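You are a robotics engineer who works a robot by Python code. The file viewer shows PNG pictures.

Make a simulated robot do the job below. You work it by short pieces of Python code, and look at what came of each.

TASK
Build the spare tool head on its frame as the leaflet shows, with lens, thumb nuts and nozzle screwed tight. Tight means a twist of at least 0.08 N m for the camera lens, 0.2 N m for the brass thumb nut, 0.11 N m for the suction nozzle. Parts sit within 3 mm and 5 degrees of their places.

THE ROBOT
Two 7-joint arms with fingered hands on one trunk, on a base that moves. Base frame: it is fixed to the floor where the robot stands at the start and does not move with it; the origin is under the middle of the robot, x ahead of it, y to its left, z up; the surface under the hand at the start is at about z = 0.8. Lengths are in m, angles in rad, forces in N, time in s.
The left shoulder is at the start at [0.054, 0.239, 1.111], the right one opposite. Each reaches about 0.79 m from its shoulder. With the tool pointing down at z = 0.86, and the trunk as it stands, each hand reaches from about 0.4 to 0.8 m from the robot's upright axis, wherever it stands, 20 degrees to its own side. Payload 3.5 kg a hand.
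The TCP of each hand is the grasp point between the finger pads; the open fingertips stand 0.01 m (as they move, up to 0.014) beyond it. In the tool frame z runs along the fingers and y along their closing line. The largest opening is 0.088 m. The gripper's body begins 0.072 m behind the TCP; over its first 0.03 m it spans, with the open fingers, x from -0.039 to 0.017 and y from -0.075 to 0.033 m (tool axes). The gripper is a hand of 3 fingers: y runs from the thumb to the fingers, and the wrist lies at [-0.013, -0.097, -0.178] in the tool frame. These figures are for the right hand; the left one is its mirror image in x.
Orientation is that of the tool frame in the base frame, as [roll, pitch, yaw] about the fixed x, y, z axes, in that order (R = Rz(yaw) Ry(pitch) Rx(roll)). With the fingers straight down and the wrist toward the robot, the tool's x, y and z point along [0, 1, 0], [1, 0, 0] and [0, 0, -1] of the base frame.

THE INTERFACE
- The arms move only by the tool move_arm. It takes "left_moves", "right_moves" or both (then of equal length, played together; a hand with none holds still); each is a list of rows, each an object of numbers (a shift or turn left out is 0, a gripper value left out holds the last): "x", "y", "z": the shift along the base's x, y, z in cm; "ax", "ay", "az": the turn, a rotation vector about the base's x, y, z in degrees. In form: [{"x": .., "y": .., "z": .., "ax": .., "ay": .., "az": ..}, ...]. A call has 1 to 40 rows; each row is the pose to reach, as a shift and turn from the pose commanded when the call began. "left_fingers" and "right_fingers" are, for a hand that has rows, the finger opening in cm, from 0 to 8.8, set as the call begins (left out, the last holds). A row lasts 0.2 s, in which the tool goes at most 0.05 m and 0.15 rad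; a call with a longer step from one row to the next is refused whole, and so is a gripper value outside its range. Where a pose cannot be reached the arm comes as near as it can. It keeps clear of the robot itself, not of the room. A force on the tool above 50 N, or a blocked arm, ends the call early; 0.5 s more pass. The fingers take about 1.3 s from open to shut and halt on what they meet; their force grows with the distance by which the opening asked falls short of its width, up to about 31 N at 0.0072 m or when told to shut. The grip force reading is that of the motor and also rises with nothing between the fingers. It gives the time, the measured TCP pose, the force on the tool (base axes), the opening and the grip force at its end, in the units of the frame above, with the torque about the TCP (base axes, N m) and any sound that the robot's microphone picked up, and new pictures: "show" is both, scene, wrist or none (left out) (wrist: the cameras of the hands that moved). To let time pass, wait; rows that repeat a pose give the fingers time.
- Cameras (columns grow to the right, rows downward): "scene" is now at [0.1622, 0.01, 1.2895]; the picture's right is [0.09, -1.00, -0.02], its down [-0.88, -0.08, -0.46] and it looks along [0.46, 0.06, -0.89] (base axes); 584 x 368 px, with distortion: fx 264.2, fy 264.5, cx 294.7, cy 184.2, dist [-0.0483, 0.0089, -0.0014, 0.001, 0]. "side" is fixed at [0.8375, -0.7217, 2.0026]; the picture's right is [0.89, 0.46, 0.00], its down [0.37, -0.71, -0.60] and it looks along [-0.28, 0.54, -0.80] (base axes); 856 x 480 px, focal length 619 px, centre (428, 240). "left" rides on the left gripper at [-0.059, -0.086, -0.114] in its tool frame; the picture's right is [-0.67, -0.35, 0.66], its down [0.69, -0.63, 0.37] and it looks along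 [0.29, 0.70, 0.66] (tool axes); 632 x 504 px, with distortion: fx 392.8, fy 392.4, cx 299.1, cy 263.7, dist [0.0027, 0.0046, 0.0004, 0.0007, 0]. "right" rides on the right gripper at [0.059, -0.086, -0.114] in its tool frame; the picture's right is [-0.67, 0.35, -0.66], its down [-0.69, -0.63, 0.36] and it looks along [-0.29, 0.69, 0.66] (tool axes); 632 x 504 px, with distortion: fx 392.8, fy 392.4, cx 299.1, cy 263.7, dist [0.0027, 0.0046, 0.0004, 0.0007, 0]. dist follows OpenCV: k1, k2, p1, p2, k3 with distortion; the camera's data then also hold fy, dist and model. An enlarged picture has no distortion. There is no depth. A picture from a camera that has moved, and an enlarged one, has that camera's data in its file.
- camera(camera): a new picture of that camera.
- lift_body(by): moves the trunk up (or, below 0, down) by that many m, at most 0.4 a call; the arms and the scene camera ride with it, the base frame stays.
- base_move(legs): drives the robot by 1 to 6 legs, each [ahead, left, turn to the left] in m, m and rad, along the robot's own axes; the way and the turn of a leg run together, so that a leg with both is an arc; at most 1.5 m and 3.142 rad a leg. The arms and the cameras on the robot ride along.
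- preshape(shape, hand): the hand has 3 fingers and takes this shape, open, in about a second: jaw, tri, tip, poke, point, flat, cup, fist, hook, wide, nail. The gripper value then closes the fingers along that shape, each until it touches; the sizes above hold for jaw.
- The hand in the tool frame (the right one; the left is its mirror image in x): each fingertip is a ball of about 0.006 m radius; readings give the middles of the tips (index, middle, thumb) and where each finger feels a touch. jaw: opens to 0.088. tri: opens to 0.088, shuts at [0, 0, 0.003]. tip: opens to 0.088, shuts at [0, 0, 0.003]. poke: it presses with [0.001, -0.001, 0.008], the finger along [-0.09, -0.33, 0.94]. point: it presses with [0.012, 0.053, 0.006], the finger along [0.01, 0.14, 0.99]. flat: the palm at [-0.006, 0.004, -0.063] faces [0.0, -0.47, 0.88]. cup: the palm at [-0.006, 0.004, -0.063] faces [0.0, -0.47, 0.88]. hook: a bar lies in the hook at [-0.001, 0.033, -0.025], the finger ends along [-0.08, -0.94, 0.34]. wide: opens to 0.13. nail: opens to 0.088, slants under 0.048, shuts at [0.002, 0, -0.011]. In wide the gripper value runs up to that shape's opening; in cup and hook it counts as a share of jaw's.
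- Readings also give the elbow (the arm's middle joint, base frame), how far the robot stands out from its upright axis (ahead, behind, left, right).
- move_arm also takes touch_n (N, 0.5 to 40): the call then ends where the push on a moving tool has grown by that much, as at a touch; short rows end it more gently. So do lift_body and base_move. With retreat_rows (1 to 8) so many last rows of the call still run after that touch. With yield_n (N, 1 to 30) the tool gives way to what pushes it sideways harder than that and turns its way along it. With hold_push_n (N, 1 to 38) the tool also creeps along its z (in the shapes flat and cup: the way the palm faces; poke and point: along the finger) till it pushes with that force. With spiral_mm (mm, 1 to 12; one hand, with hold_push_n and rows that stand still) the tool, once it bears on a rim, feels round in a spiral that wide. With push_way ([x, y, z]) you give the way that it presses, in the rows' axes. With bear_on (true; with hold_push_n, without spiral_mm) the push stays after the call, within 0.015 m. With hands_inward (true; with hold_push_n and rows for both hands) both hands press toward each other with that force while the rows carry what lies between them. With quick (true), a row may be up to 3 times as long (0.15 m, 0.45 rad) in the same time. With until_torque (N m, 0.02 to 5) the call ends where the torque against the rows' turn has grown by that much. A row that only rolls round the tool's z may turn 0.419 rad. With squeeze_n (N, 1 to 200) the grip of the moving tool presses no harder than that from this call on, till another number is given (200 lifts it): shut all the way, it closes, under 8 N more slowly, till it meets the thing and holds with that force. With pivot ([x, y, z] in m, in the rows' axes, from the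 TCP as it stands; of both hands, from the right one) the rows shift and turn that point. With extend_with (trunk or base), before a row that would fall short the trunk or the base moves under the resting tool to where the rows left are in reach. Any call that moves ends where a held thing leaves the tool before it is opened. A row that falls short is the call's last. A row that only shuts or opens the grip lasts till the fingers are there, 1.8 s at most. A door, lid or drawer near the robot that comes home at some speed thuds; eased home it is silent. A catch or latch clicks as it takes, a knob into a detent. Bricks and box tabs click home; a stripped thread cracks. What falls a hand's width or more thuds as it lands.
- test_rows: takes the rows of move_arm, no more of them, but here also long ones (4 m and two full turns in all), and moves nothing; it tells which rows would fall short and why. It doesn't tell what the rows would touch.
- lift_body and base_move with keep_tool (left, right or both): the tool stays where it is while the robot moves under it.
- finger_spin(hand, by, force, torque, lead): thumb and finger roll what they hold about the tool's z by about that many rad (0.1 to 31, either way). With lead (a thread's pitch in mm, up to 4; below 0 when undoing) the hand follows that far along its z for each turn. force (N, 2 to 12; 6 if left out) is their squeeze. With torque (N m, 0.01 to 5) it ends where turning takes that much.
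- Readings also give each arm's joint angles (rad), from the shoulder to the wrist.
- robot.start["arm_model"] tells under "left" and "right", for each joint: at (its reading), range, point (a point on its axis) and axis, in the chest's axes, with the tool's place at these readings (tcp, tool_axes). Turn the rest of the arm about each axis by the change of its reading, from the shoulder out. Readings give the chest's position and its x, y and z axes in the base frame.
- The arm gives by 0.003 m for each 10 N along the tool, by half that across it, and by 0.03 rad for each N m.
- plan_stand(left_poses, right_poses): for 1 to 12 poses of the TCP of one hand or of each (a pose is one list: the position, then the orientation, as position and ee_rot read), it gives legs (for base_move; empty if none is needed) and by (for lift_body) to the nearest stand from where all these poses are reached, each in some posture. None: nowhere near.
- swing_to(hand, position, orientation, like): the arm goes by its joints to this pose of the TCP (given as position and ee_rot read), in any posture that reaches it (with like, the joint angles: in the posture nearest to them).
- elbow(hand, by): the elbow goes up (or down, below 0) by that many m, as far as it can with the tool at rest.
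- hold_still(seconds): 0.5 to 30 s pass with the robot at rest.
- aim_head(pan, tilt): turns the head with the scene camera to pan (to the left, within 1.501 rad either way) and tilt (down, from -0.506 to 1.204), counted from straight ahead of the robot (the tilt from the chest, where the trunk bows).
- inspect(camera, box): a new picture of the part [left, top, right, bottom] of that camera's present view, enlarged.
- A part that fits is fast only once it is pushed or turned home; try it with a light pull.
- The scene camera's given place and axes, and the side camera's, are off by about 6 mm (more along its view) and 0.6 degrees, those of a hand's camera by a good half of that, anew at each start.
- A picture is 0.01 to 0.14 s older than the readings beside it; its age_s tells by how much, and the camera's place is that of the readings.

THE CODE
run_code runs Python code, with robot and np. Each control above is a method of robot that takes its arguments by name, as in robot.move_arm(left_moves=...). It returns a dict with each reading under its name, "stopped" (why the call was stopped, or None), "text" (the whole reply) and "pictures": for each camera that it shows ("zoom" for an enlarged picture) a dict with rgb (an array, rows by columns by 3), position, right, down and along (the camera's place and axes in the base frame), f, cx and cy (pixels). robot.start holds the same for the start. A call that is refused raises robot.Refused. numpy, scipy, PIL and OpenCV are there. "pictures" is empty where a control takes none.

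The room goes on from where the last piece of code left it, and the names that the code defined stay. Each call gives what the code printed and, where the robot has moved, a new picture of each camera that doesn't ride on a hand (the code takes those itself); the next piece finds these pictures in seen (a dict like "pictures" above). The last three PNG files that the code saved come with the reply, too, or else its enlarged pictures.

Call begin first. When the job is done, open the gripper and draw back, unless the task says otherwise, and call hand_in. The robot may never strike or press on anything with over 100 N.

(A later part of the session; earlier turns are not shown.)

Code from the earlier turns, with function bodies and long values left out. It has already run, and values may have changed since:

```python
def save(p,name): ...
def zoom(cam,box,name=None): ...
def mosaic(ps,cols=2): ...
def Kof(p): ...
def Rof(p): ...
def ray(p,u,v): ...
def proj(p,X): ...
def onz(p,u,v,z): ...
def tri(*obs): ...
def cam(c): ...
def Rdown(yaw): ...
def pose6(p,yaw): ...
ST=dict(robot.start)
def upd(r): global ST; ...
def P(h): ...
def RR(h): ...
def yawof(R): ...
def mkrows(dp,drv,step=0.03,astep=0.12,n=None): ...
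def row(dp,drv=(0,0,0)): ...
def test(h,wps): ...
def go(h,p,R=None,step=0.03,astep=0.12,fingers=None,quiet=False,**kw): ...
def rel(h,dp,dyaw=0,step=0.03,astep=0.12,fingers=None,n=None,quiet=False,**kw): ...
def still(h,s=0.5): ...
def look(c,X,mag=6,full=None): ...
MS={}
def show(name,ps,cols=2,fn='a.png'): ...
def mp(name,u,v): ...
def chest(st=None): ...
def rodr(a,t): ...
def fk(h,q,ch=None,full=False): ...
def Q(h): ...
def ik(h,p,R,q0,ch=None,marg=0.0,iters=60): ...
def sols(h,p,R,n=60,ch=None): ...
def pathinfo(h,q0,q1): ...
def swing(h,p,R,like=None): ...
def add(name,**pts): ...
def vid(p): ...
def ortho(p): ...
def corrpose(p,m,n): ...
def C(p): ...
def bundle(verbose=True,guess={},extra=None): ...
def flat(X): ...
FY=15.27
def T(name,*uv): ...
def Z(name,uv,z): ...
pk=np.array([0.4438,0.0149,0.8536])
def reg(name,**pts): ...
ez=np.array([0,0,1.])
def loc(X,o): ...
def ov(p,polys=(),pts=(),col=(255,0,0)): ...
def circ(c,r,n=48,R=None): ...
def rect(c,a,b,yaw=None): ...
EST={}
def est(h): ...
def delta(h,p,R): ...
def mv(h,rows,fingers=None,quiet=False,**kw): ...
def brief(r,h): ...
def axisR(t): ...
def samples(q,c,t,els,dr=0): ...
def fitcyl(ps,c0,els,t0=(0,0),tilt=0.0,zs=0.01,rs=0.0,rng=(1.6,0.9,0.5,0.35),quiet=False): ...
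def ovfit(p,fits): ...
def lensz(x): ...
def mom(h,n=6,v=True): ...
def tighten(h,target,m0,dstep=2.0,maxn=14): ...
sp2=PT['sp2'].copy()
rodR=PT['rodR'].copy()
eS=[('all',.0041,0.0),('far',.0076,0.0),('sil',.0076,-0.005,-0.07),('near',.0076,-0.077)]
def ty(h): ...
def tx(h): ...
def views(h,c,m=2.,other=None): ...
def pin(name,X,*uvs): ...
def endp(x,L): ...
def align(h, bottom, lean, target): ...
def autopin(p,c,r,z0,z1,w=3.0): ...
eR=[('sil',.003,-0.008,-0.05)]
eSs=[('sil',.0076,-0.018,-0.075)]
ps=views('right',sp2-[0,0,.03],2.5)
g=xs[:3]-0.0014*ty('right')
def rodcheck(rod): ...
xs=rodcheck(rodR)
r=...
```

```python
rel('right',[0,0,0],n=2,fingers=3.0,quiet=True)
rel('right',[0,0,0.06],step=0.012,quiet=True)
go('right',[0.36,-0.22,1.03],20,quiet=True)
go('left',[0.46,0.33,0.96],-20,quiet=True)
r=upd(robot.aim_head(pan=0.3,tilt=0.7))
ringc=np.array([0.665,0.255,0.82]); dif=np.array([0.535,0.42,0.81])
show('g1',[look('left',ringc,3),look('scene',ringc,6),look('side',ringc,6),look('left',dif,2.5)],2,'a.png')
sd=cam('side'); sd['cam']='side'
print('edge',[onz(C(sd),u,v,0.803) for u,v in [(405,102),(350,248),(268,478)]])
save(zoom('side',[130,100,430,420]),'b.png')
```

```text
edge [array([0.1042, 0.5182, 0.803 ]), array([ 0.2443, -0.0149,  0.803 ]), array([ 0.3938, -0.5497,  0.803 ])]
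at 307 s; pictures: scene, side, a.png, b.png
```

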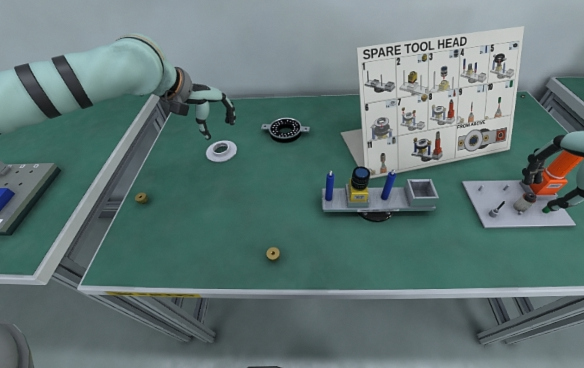

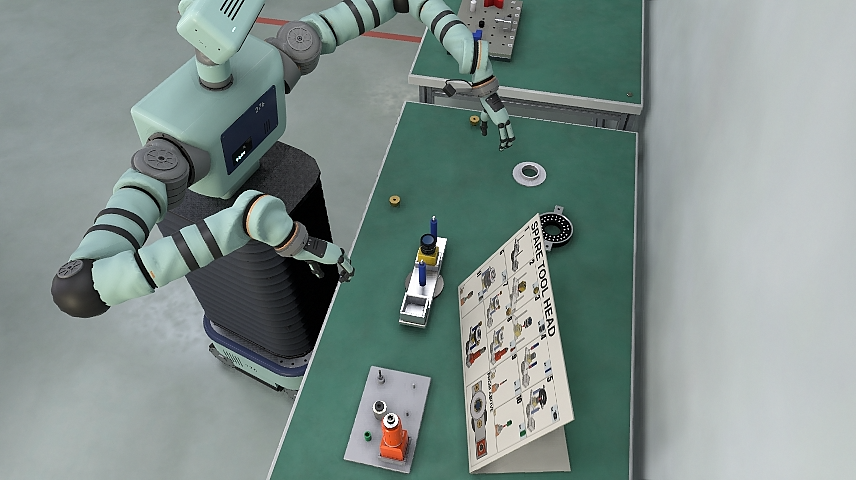

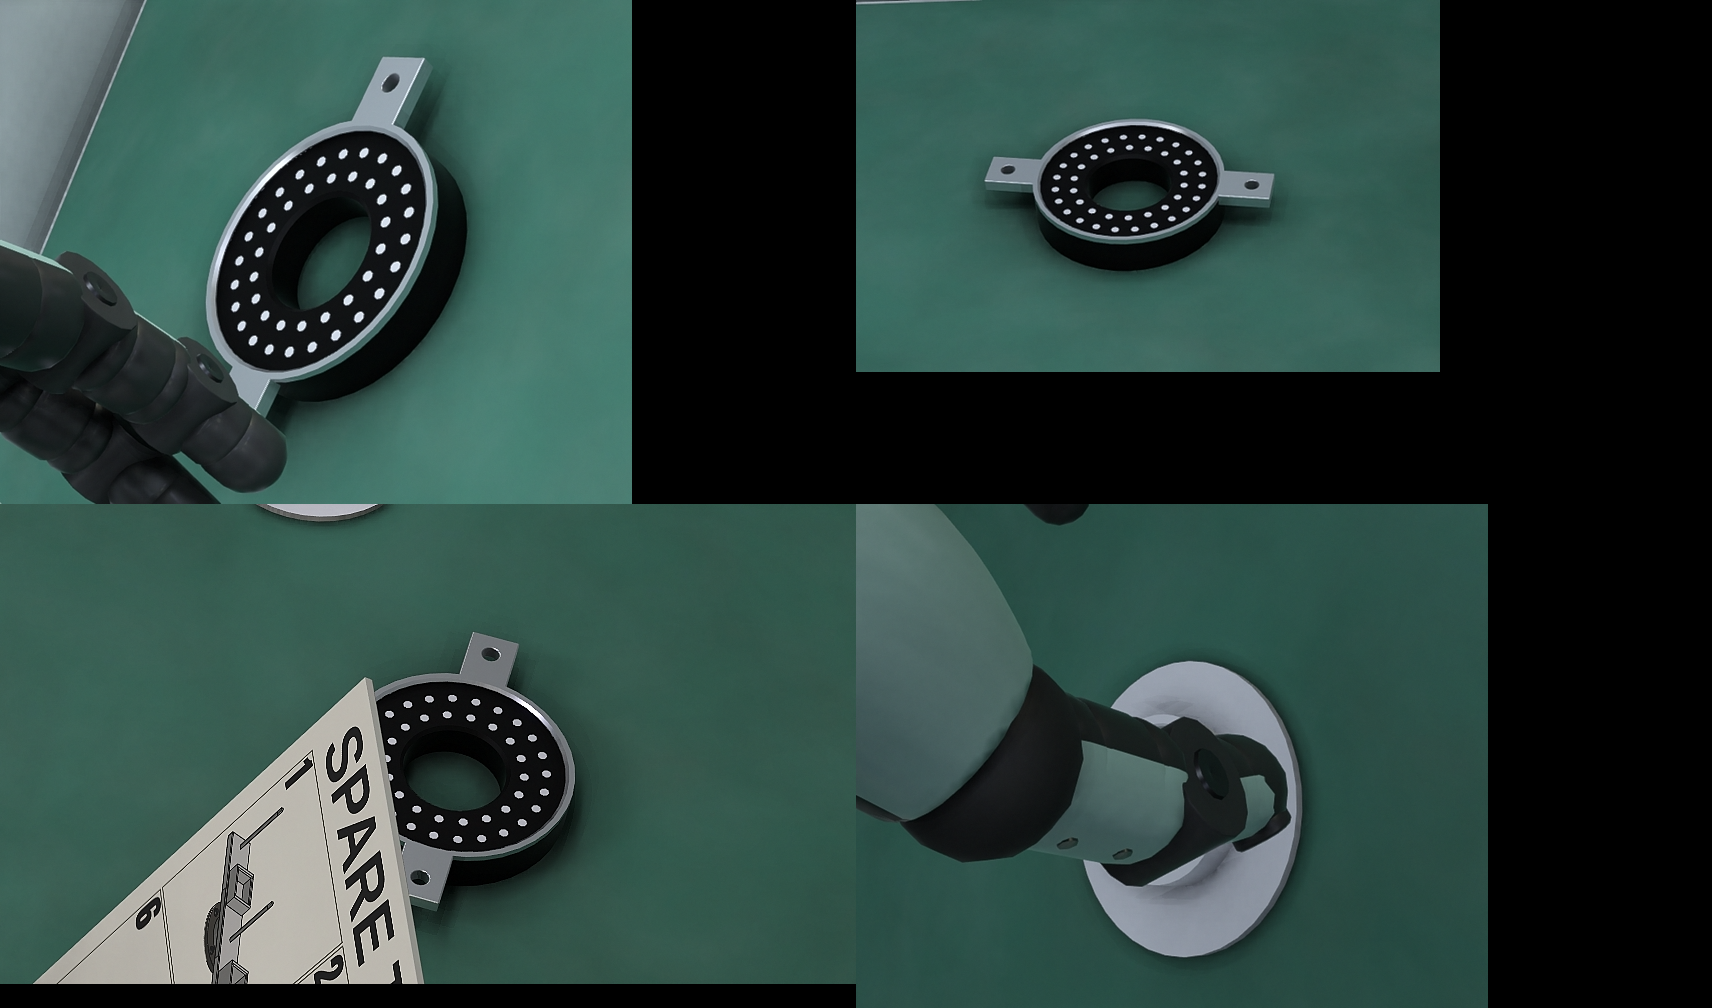

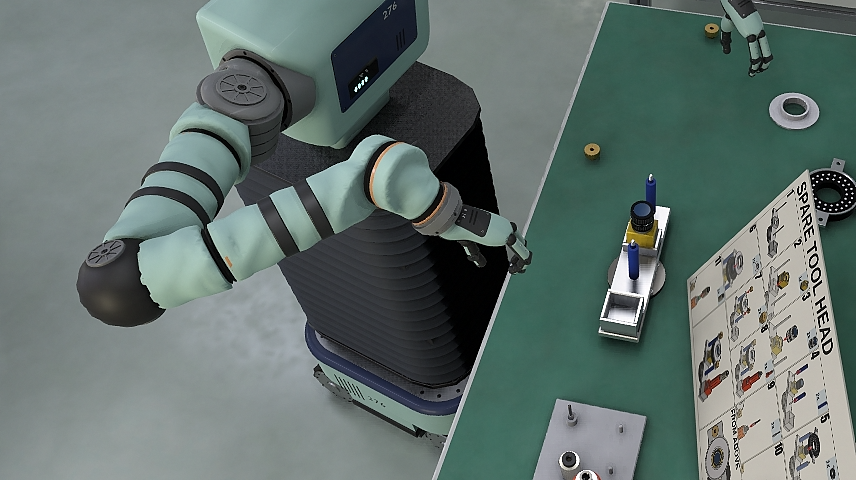

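```python
hR=T('g1',(391,82),(1252,184),(420,876)); hL=T('g1',(1008,170),(491,654))
ringc=(hR+hL)/2; d=hL-hR; ry=np.degrees(np.arctan2(d[1],d[0]))-90; print(ringc,np.linalg.norm(d),ry)
eG=[('far',.0465,0.002),('all',.043,0.0),('near',.045,-0.020),('near',.0465,0.002)]
show('tmp',[ov(p,[circ(ringc+[0,0,.001],.0465),circ(ringc-[0,0,.021],.045),circ(ringc,.021)],[hL,hR]) for p in MS['g1'][0][:3]],2,'a.png')
for z in(0.815,0.9):
    print(robot.plan_stand(left_poses=[pose6([ringc[0],ringc[1],z],ry)])['text'])
print(robot.plan_stand(left_poses=[pose6([ringc[0],ringc[1],0.815],ry),pose6([pk[0],pk[1],0.91],FY),pose6([pk[0],pk[1],0.97],FY)])['text'])
test('left',[([ringc[0],ringc[1],0.9],ry),([ringc[0],ringc[1],0.815],ry)])
sc=robot.start['pictures']['scene'] if 'scene' in robot.start['pictures'] else None
st=dict(robot.start['pictures']['scene']); st2=robot.start['pictures']['side']
print(tri((st,250,293),(st2,352,182)), [onz(st,u,v,0.8) for u,v in[(250,293),(345,302),(400,333),(195,330)]])
```

```text
[0.6708 0.1919 0.8246] [0.3 0.7 0.5]
[0.6557 0.3156 0.8233] [0.7 0.7]
[0.6633 0.2538 0.8239] 0.12460678753451673 6.962051576811575
legs: [[0.075, 0.0, 0.0]]
by: -0.1
legs: [[0.075, 0.0, 0.0]]
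by: -0.1
legs: [[0.075, 0.0, 0.0]]
by: -0.1
left hand would fall short: row 2 (row 2: the arm is stretched; short by 0.021 m and 0.0 rad; the last pose is in reach with the trunk moved by -0.1 m; with extend_with the robot looks for a place from which the rows are in reach)
left fingertips at the last pose, as now bent (base frame): [[0.694, 0.251, 0.812], [0.693, 0.264, 0.812], [0.631, 0.251, 0.813]]
(array([0.1977, 0.0917, 0.8878]), array([10.7768, 10.7768])) [array([0.1968, 0.0994, 0.8   ]), array([ 0.1976, -0.065 ,  0.8   ]), array([ 0.1575, -0.1553,  0.8   ]), array([0.1299, 0.1814, 0.8   ])]
at 307 s; pictures: scene, side, a.png
```

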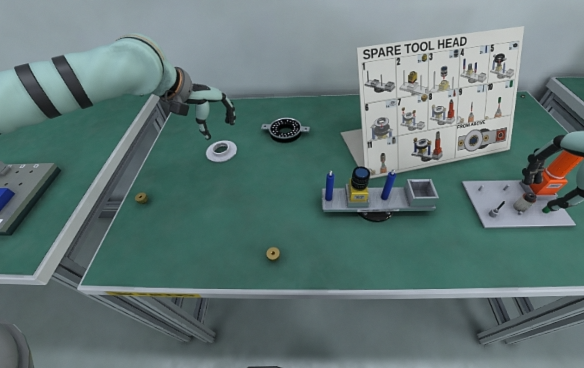

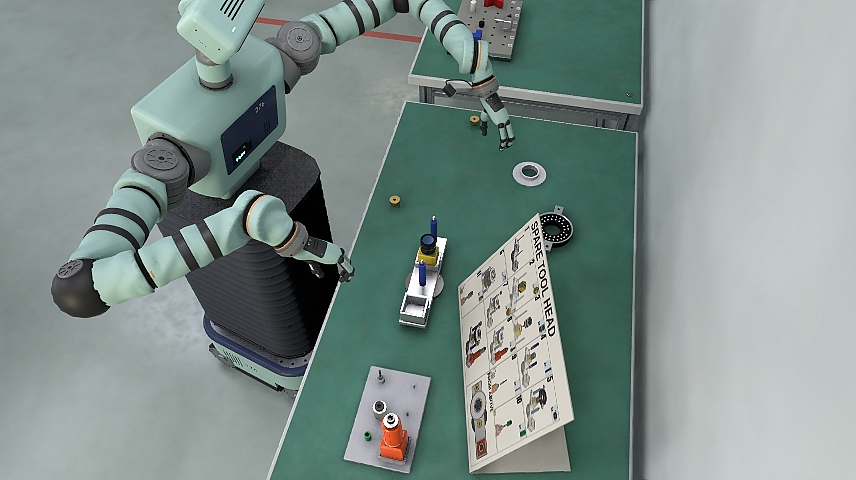

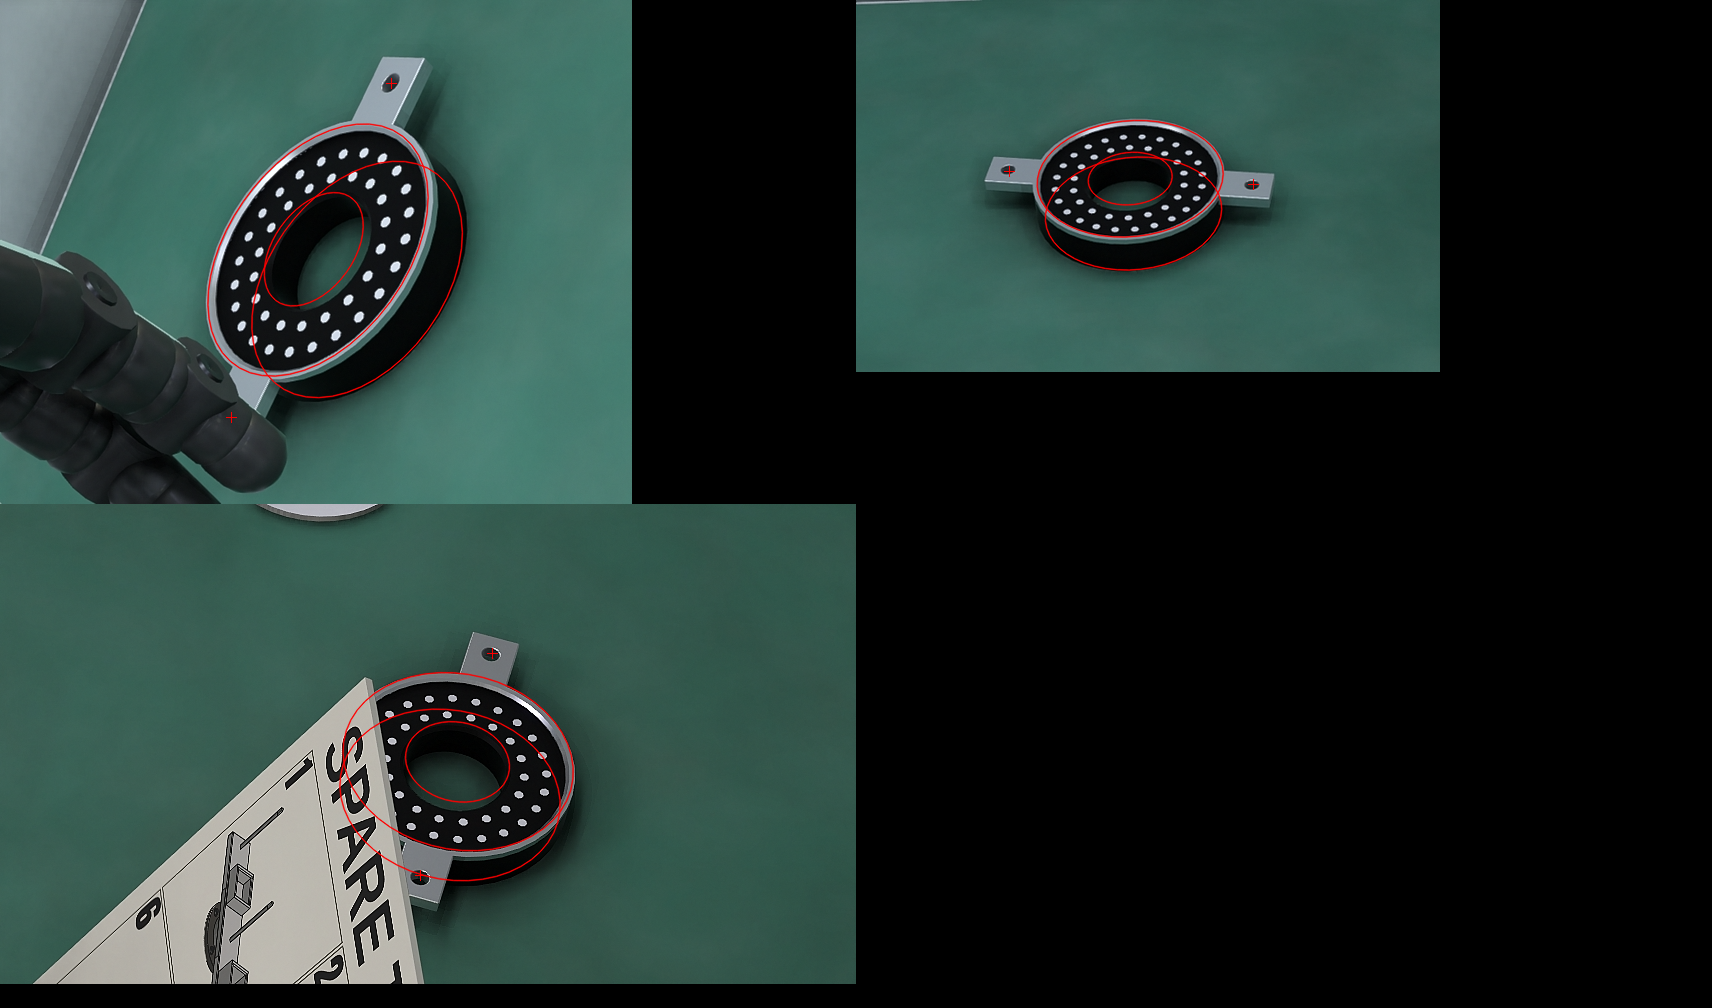

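```python
r=upd(robot.base_move(legs=[[0.07,0,0]])); EST.clear(); print(r['stopped'],r['robot x, y, heading'])
r=upd(robot.preshape(shape='wide',hand='left')); print(r['left_fingertips'])
for o in(9.0,11.0):
    rel('left',[0,0,0],n=2,fingers=o,quiet=True); print(o,ST['left_gripper_width'],ST['left_fingertips'])
go('left',[ringc[0],ringc[1],0.88],ry); print(Q('left'))
show('g2',[look('left',ringc,1.5),look('scene',ringc,6),look('side',ringc,5)],2,'a.png')
```

```text
None [-0.0328, -0.0012, 0.001]
[[-0.005, 0.0695, -0.0116], [0.0095, 0.0696, -0.0103], [0.0002, -0.0699, -0.0113]]
9.0 0.0895 [[-0.0052, 0.0466, 0.004], [0.0092, 0.0504, 0.0028], [-0.0001, -0.0527, 0.0004]]
11.0 0.1047 [[-0.0049, 0.0602, -0.0031], [0.0083, 0.0616, -0.0026], [0.0002, -0.0608, -0.0054]]
[left] t=318.7 p=[0.6649 0.2565 0.8787] yaw=7.0 zdir=[-0.0007  0.0009] F=[-0.4, 0.3, -0.2] M=[0.0, 0.0, 0.0] w=0.1047 g=0.0 stop=None
[ 1.395  0.909 -1.199  1.213  1.332 -1.171  1.197]
at 319 s; pictures: scene, side, a.png
```

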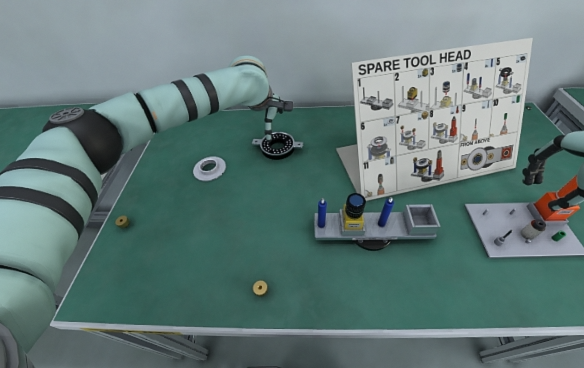

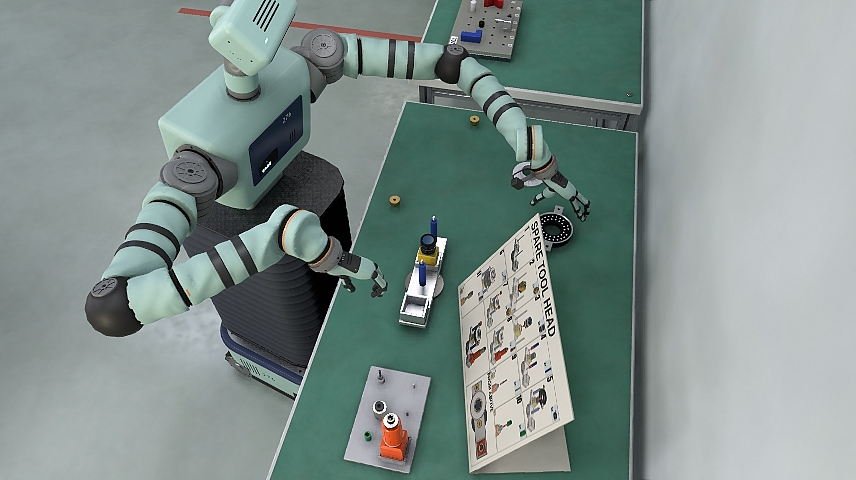

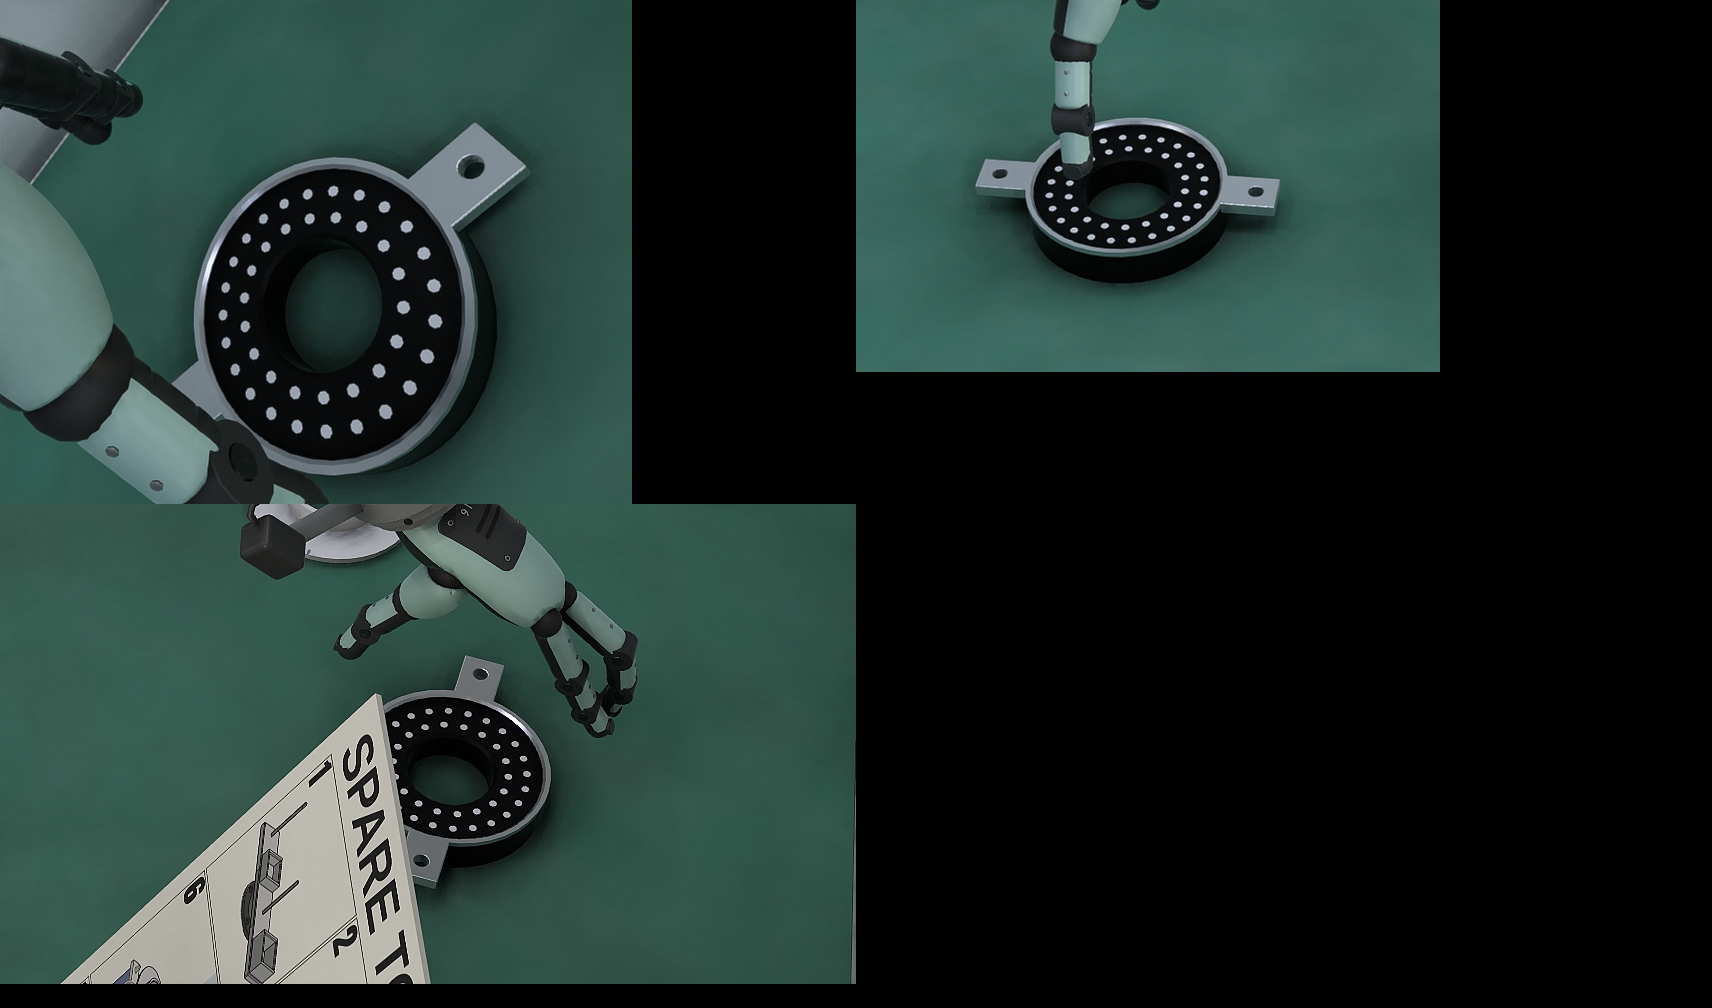

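```python
hR2=T('g2',(470,167),(1256,191),(421,861)); hL2=T('g2',(1000,174),(481,674))
c=(hR2+hL2)/2; d=hL2-hR2; print(c,np.linalg.norm(d),np.degrees(np.arctan2(d[1],d[0]))-90)
g=(c+ringc)/2-0.001*tx('left')
go('left',[g[0],g[1],0.84],7.0,step=0.012,fingers=11.6,quiet=True)
go('left',[g[0],g[1],0.8145],7.0,step=0.006,touch_n=4)
rel('left',[0,0,0],n=3,fingers=0,squeeze_n=14); print(ST['left_fingertips'])
rel('left',[0,0,0.03],step=0.005); still('left')
show('g3',[look('left',P('left'),1.2),look('scene',P('left'),6),look('side',P('left'),5)],2,'a.png')
```

```text
[0.6714 0.1927 0.8231] [0.6 0.6 1.2]
[0.6559 0.316  0.8227] [0.6 0.6]
[0.6637 0.2543 0.8229] 0.12431417223282086 7.197154974112792
[left] t=322.1 p=[0.6637 0.2529 0.8151] yaw=7.0 zdir=[-0.0007  0.0009] F=[0.6, -0.5, 0.0] M=[-0.01, 0.0, 0.02] w=0.1149 g=0.0 stop=None
[left] t=324.0 p=[0.6626 0.2524 0.8155] yaw=7.0 zdir=[-0.0027  0.0007] F=[-0.5, 0.4, 2.8] M=[-0.03, 0.11, 0.0] w=0.0945 g=13.8 stop=None
   > left_mean force: [0.12, 0.03, 0.38]
   > left_touch: [[-0.0053, 0.0468, -0.0046], [0.0088, 0.0472, 0.0032], [-0.0004, -0.0478, -0.0035]]
[[-0.0045, 0.0507, 0.0016], [0.0092, 0.0502, 0.0036], [-0.0002, -0.0519, 0.0004]]
[left] t=325.7 p=[0.6614 0.2532 0.8452] yaw=7.0 zdir=[-0.0007  0.0009] F=[0.2, 0.1, -2.4] M=[0.0, 0.02, 0.0] w=0.0944 g=14.2 stop=None
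   > left_touch: [[-0.005, 0.0469, -0.004], [0.0084, 0.0469, 0.0033], [0.0001, -0.0493, -0.0033]]
[left] t=326.2 p=[0.6617 0.2528 0.8453] yaw=7.0 zdir=[-0.0005 -0.0011] F=[-0.1, 0.2, -0.8] M=[-0.01, -0.01, -0.01] w=0.0942 g=14.0 stop=None
   > left_mean force: [-0.2, 0.06, -2.16]
   > left_touch: [[-0.0045, 0.0453, -0.0035], [0.0098, 0.0458, 0.0031], [0.0, -0.049, -0.0033]]
at 326 s; pictures: scene, side, a.png
```

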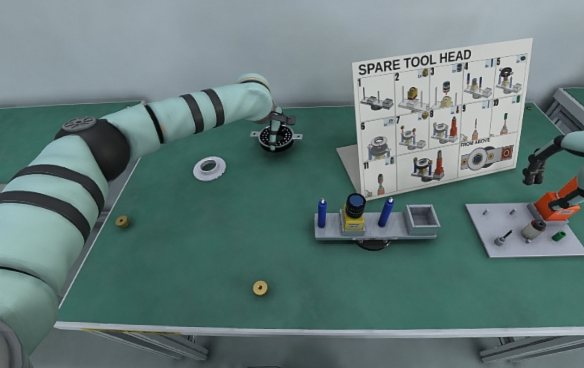

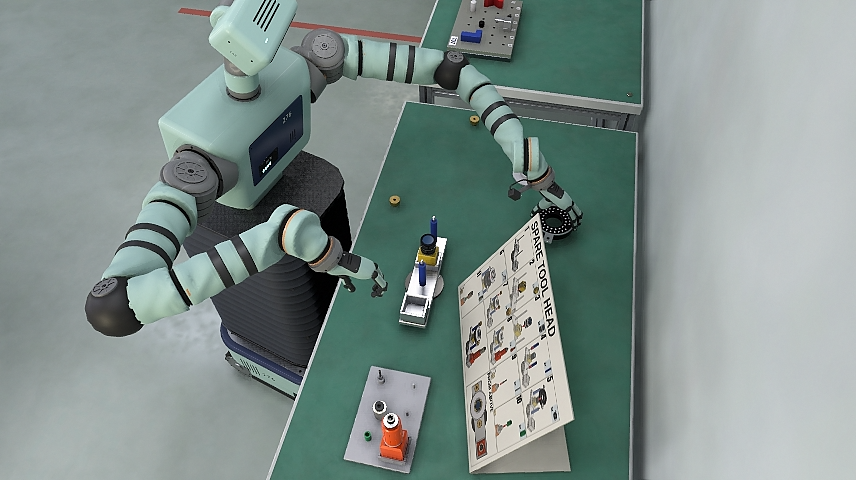

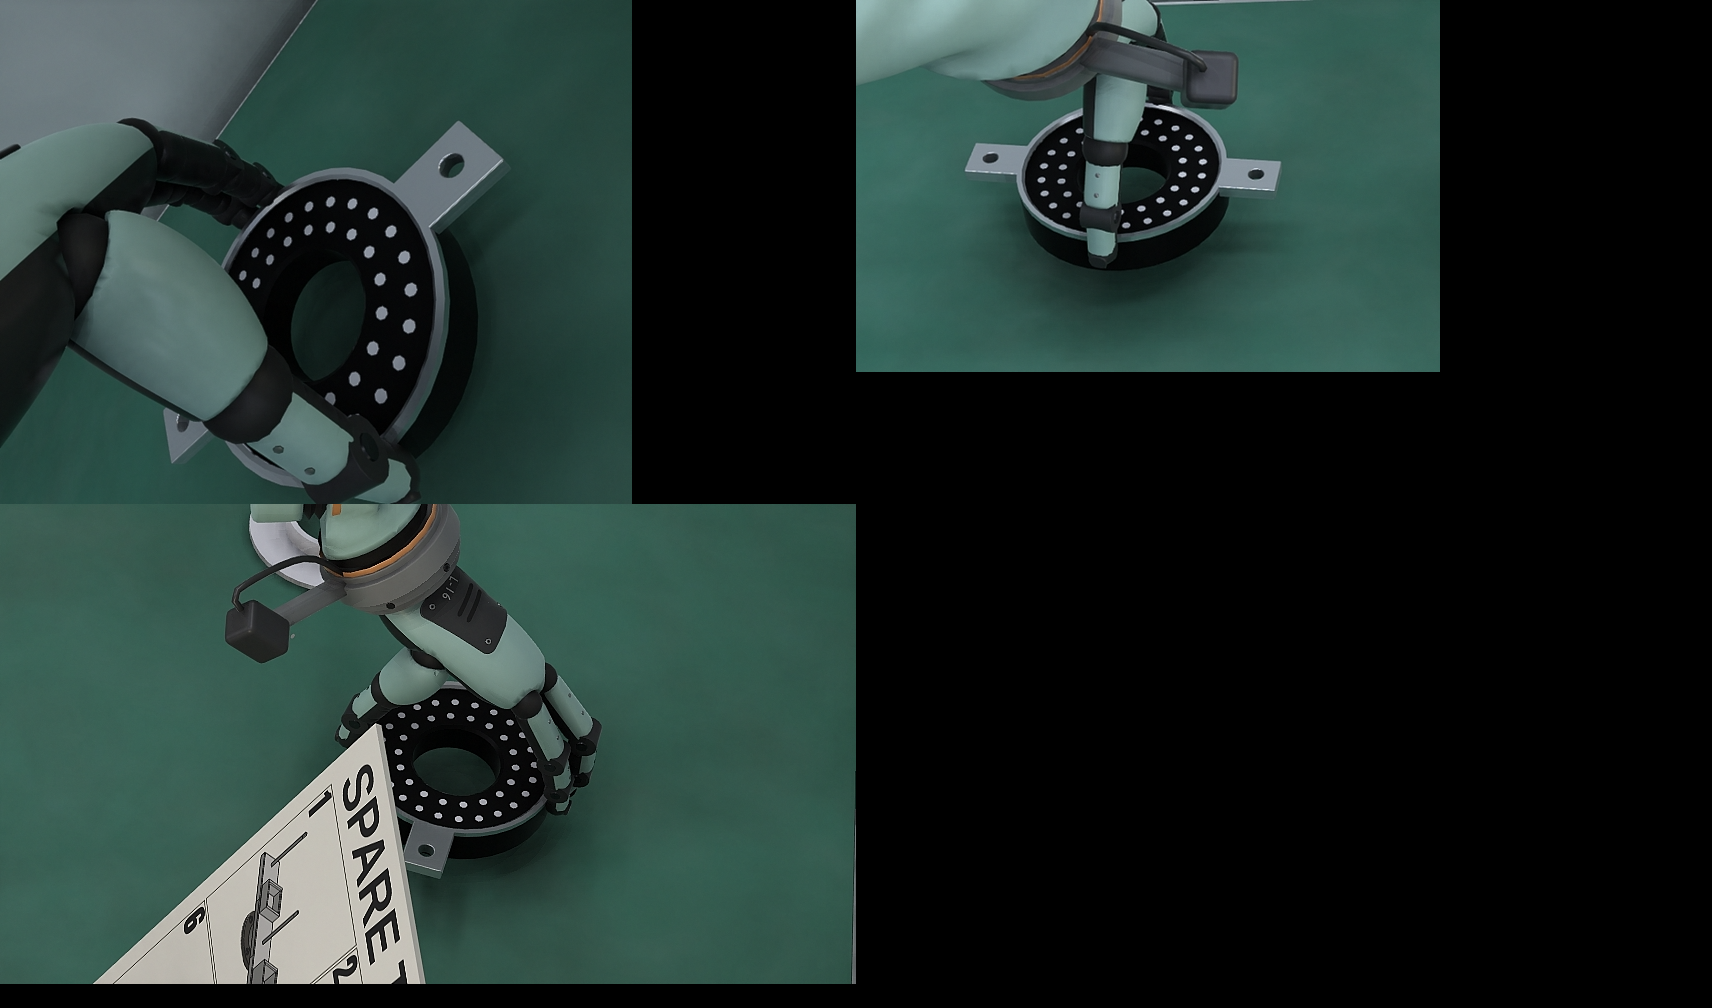

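```python
go('right',[0.47,-0.21,0.97],70,quiet=True)
go('left',[0.50,0.25,0.98],10,step=0.02,quiet=True)
go('left',[0.45,0.12,0.98],FY,step=0.02,quiet=True)
go('left',[pk[0],pk[1],0.98],FY,step=0.02,quiet=True)
go('left',[pk[0],pk[1],0.942],FY,step=0.01,touch_n=4)
r=upd(robot.aim_head(pan=0.0,tilt=0.8))
c=np.array([pk[0],pk[1],0.935])
show('g4',[look('left',rodR+[0,0,.01],3),look('scene',c,6),look('side',c,6),look('right',c,2.5)],2,'a.png')
```

```text
[left] t=330.3 p=[0.6103 0.2514 0.8885] yaw=8.1 zdir=[0.0072 0.003 ] F=[-0.8, 0.3, -0.3] M=[-0.01, 0.01, 0.0] w=0.0652 g=0.0 stop=stopped in row 5 (left hand): the held thing left the tool; the commanded pose is now the measured one
[left] t=337.4 p=[0.4434 0.0149 0.9434] yaw=15.5 zdir=[-0.0067  0.0033] F=[0.1, 0.9, 0.9] M=[-0.03, -0.03, 0.0] w=0.0001 g=14.0 stop=None
at 339 s; pictures: scene, side, a.png
```

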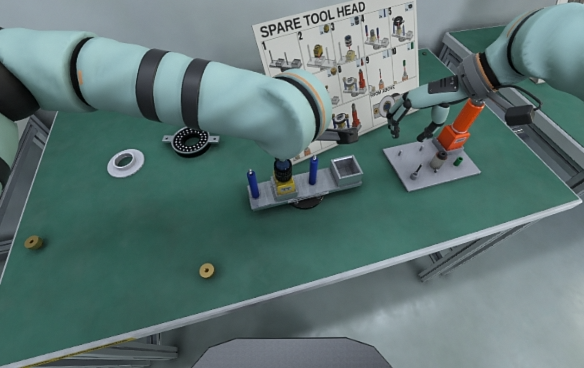

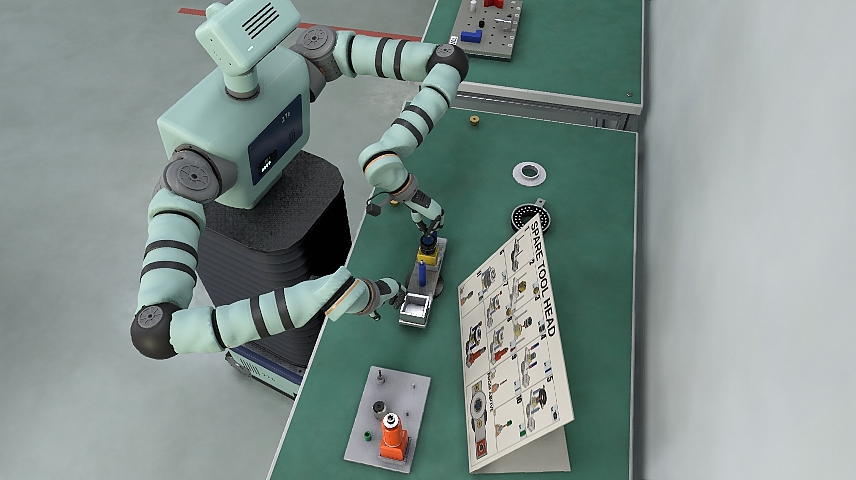

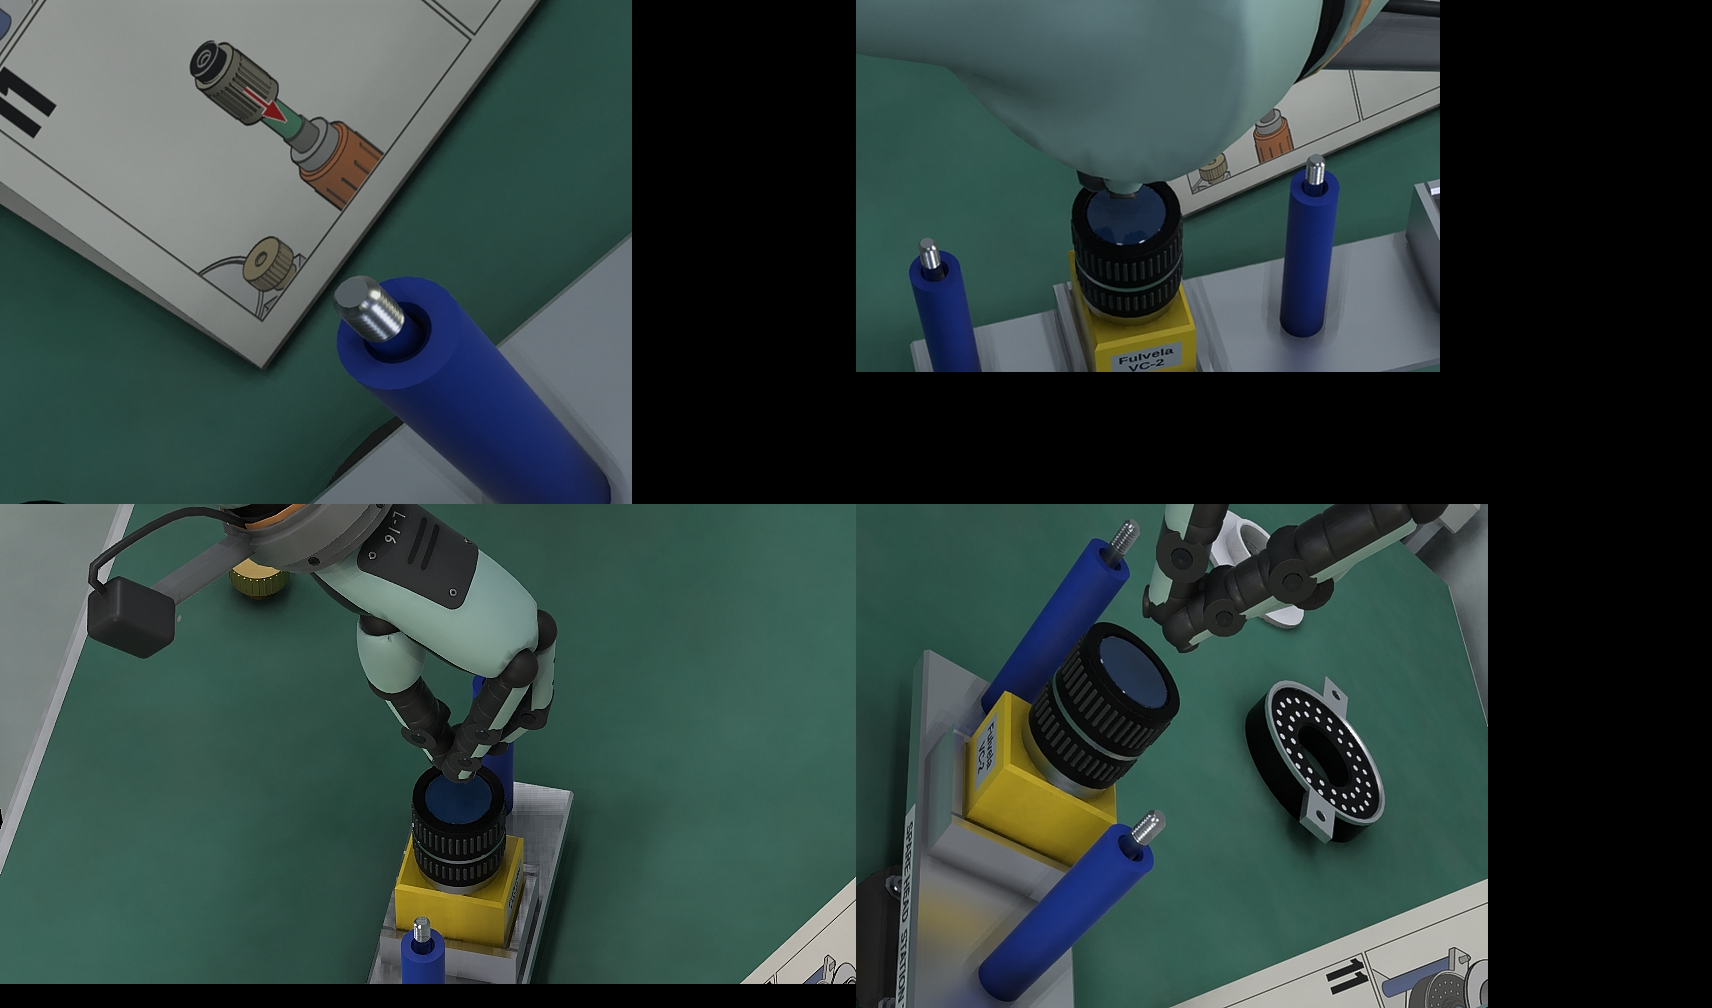

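```python
_mv=mv
def mv(h,rows,fingers=None,quiet=False,**kw):
    r=_mv(h,rows,fingers,quiet,**kw)
    if r['stopped'] and 'left the tool' in r['stopped']: raise RuntimeError('lost the part')
    if 'out of reach' in r['text']: raise RuntimeError('out of reach')
    return r
rel('left',[0,0,0.05],quiet=True)
go('right',[0.42,-0.25,1.02],30,quiet=True)
go('left',[0.50,0.26,0.97],10,quiet=True)
upd(robot.preshape(shape='tri',hand='left'))
go('left',[0.565,0.265,0.89],10,quiet=True,fingers=3.8)
r=upd(robot.aim_head(pan=0.3,tilt=0.8))
ringc=np.array([0.60,0.265,0.82])
show('g5',[look('left',ringc,1.5),look('scene',ringc,5),look('side',ringc,5)],2,'a.png')
```

```text
at 348 s; pictures: scene, side, a.png
```

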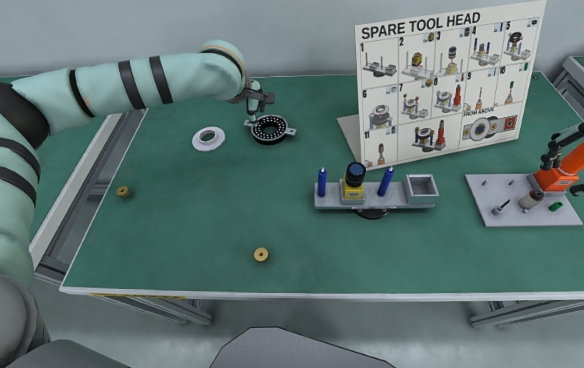

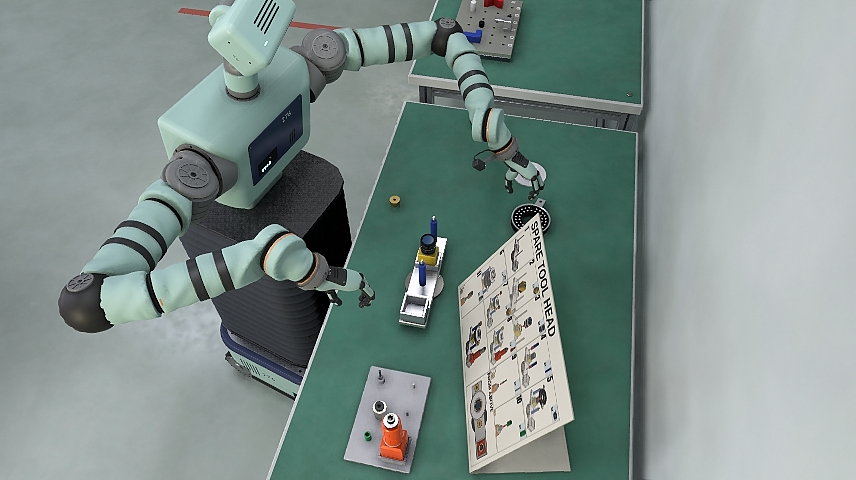

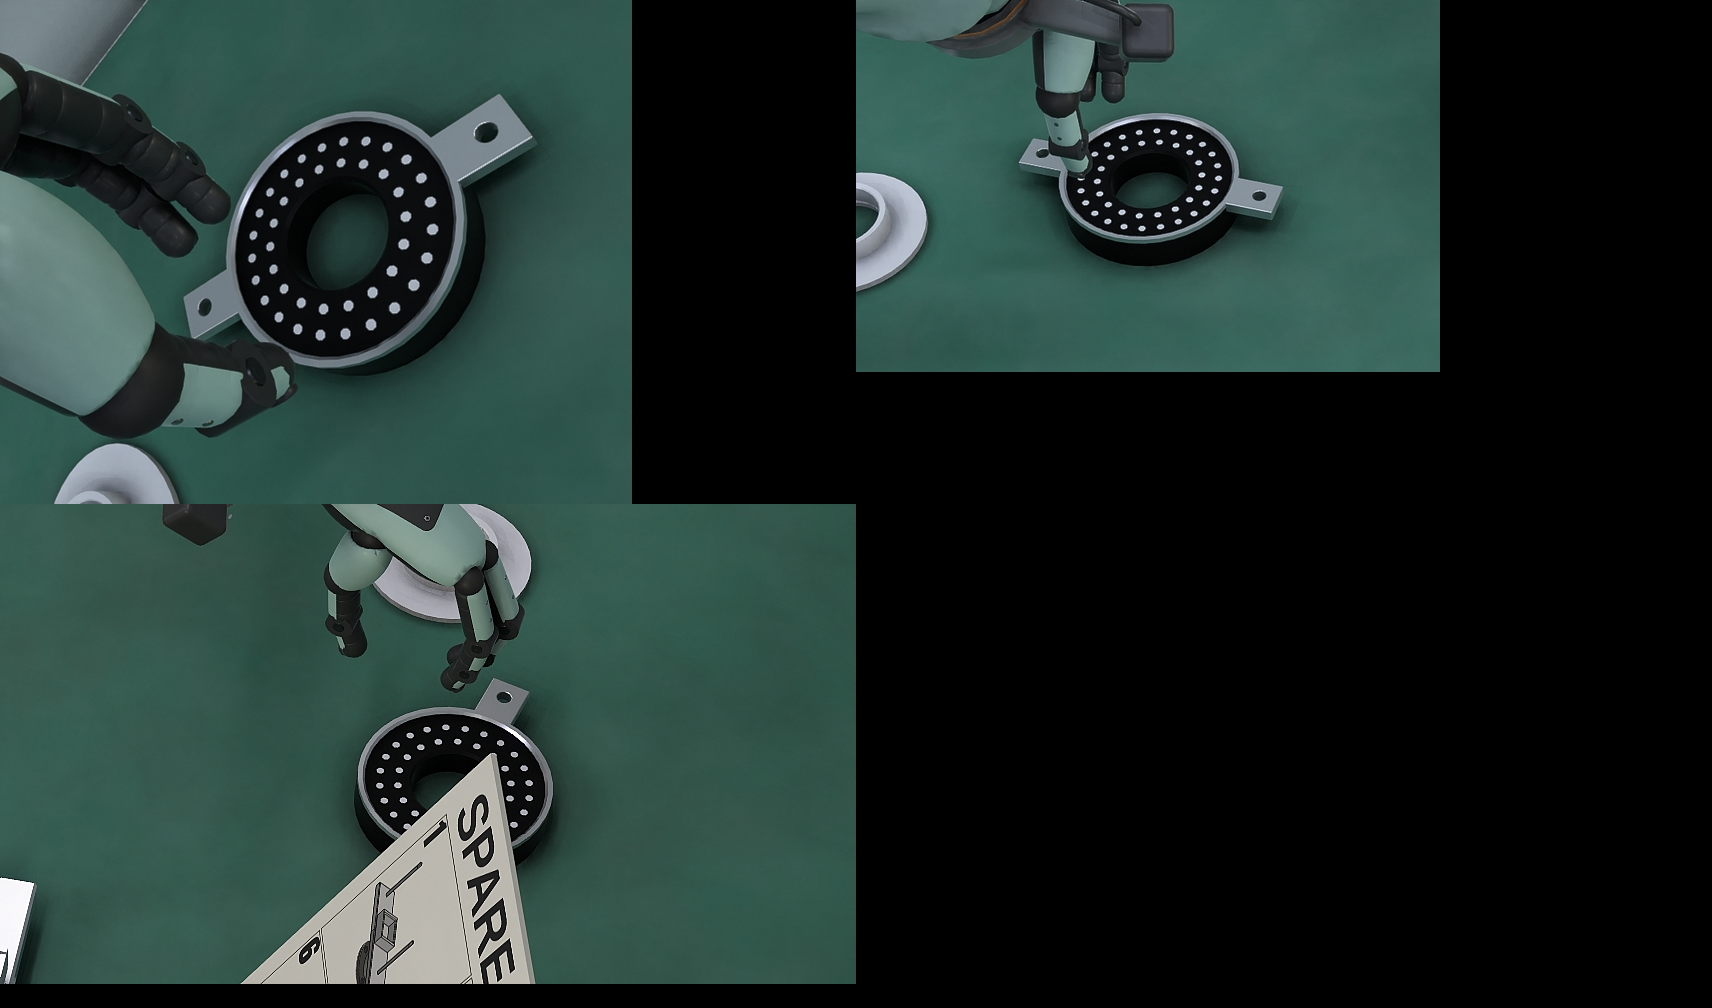

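```python
hR=T('g5',(485,131),(1259,196)); hL=T('g5',(205,307),(1043,153),(504,697))
ringc=(hR+hL)/2; d=hL-hR; ry=np.degrees(np.arctan2(d[1],d[0]))-90; print(ringc,np.linalg.norm(d),ry)
print('ear corners',T('g5',(499,94),(1283,186)),T('g5',(532,137),(1272,213)),T('g5',(536,145),(1271,220)))
def tips(h): return P(h)+RR(h).apply(np.array(ST[h+'_fingertips']))
def ball(p,c,r):
    q=C(p); t=np.linspace(0,2*np.pi,33); d=c-q['position']; d/=np.linalg.norm(d); a=np.cross(d,ez); a/=np.linalg.norm(a); b=np.cross(d,a)
    return c+r*(np.outer(np.cos(t),a)+np.outer(np.sin(t),b))
go('right',[0.47,0.02,1.0],60,quiet=True) if False else None
tp=tips('left')
ps=[look('left',P('left'),2),look('scene',P('left'),6),look('side',P('left'),6)]
show('tmp',[ov(p,[ball(p,c,.006) for c in tp]) for p in ps],2,'a.png')
```

```text
[0.6013 0.193  0.8255] [0.3 0.3]
[0.6062 0.3171 0.8234] [0.7 0.9 0.3]
[0.6037 0.2551 0.8244] 0.12418610110529506 -2.2371279401926216
[0.6098 0.1828 0.8265] [0.2 0.2]
[0.5915 0.1834 0.8246] [0.1 0.1]
[0.5909 0.1839 0.8202] [0.1 0.1]
ear corners [0.6098 0.1828 0.8265] [0.5915 0.1834 0.8246] [0.5909 0.1839 0.8202]
at 348 s; pictures: a.png
```

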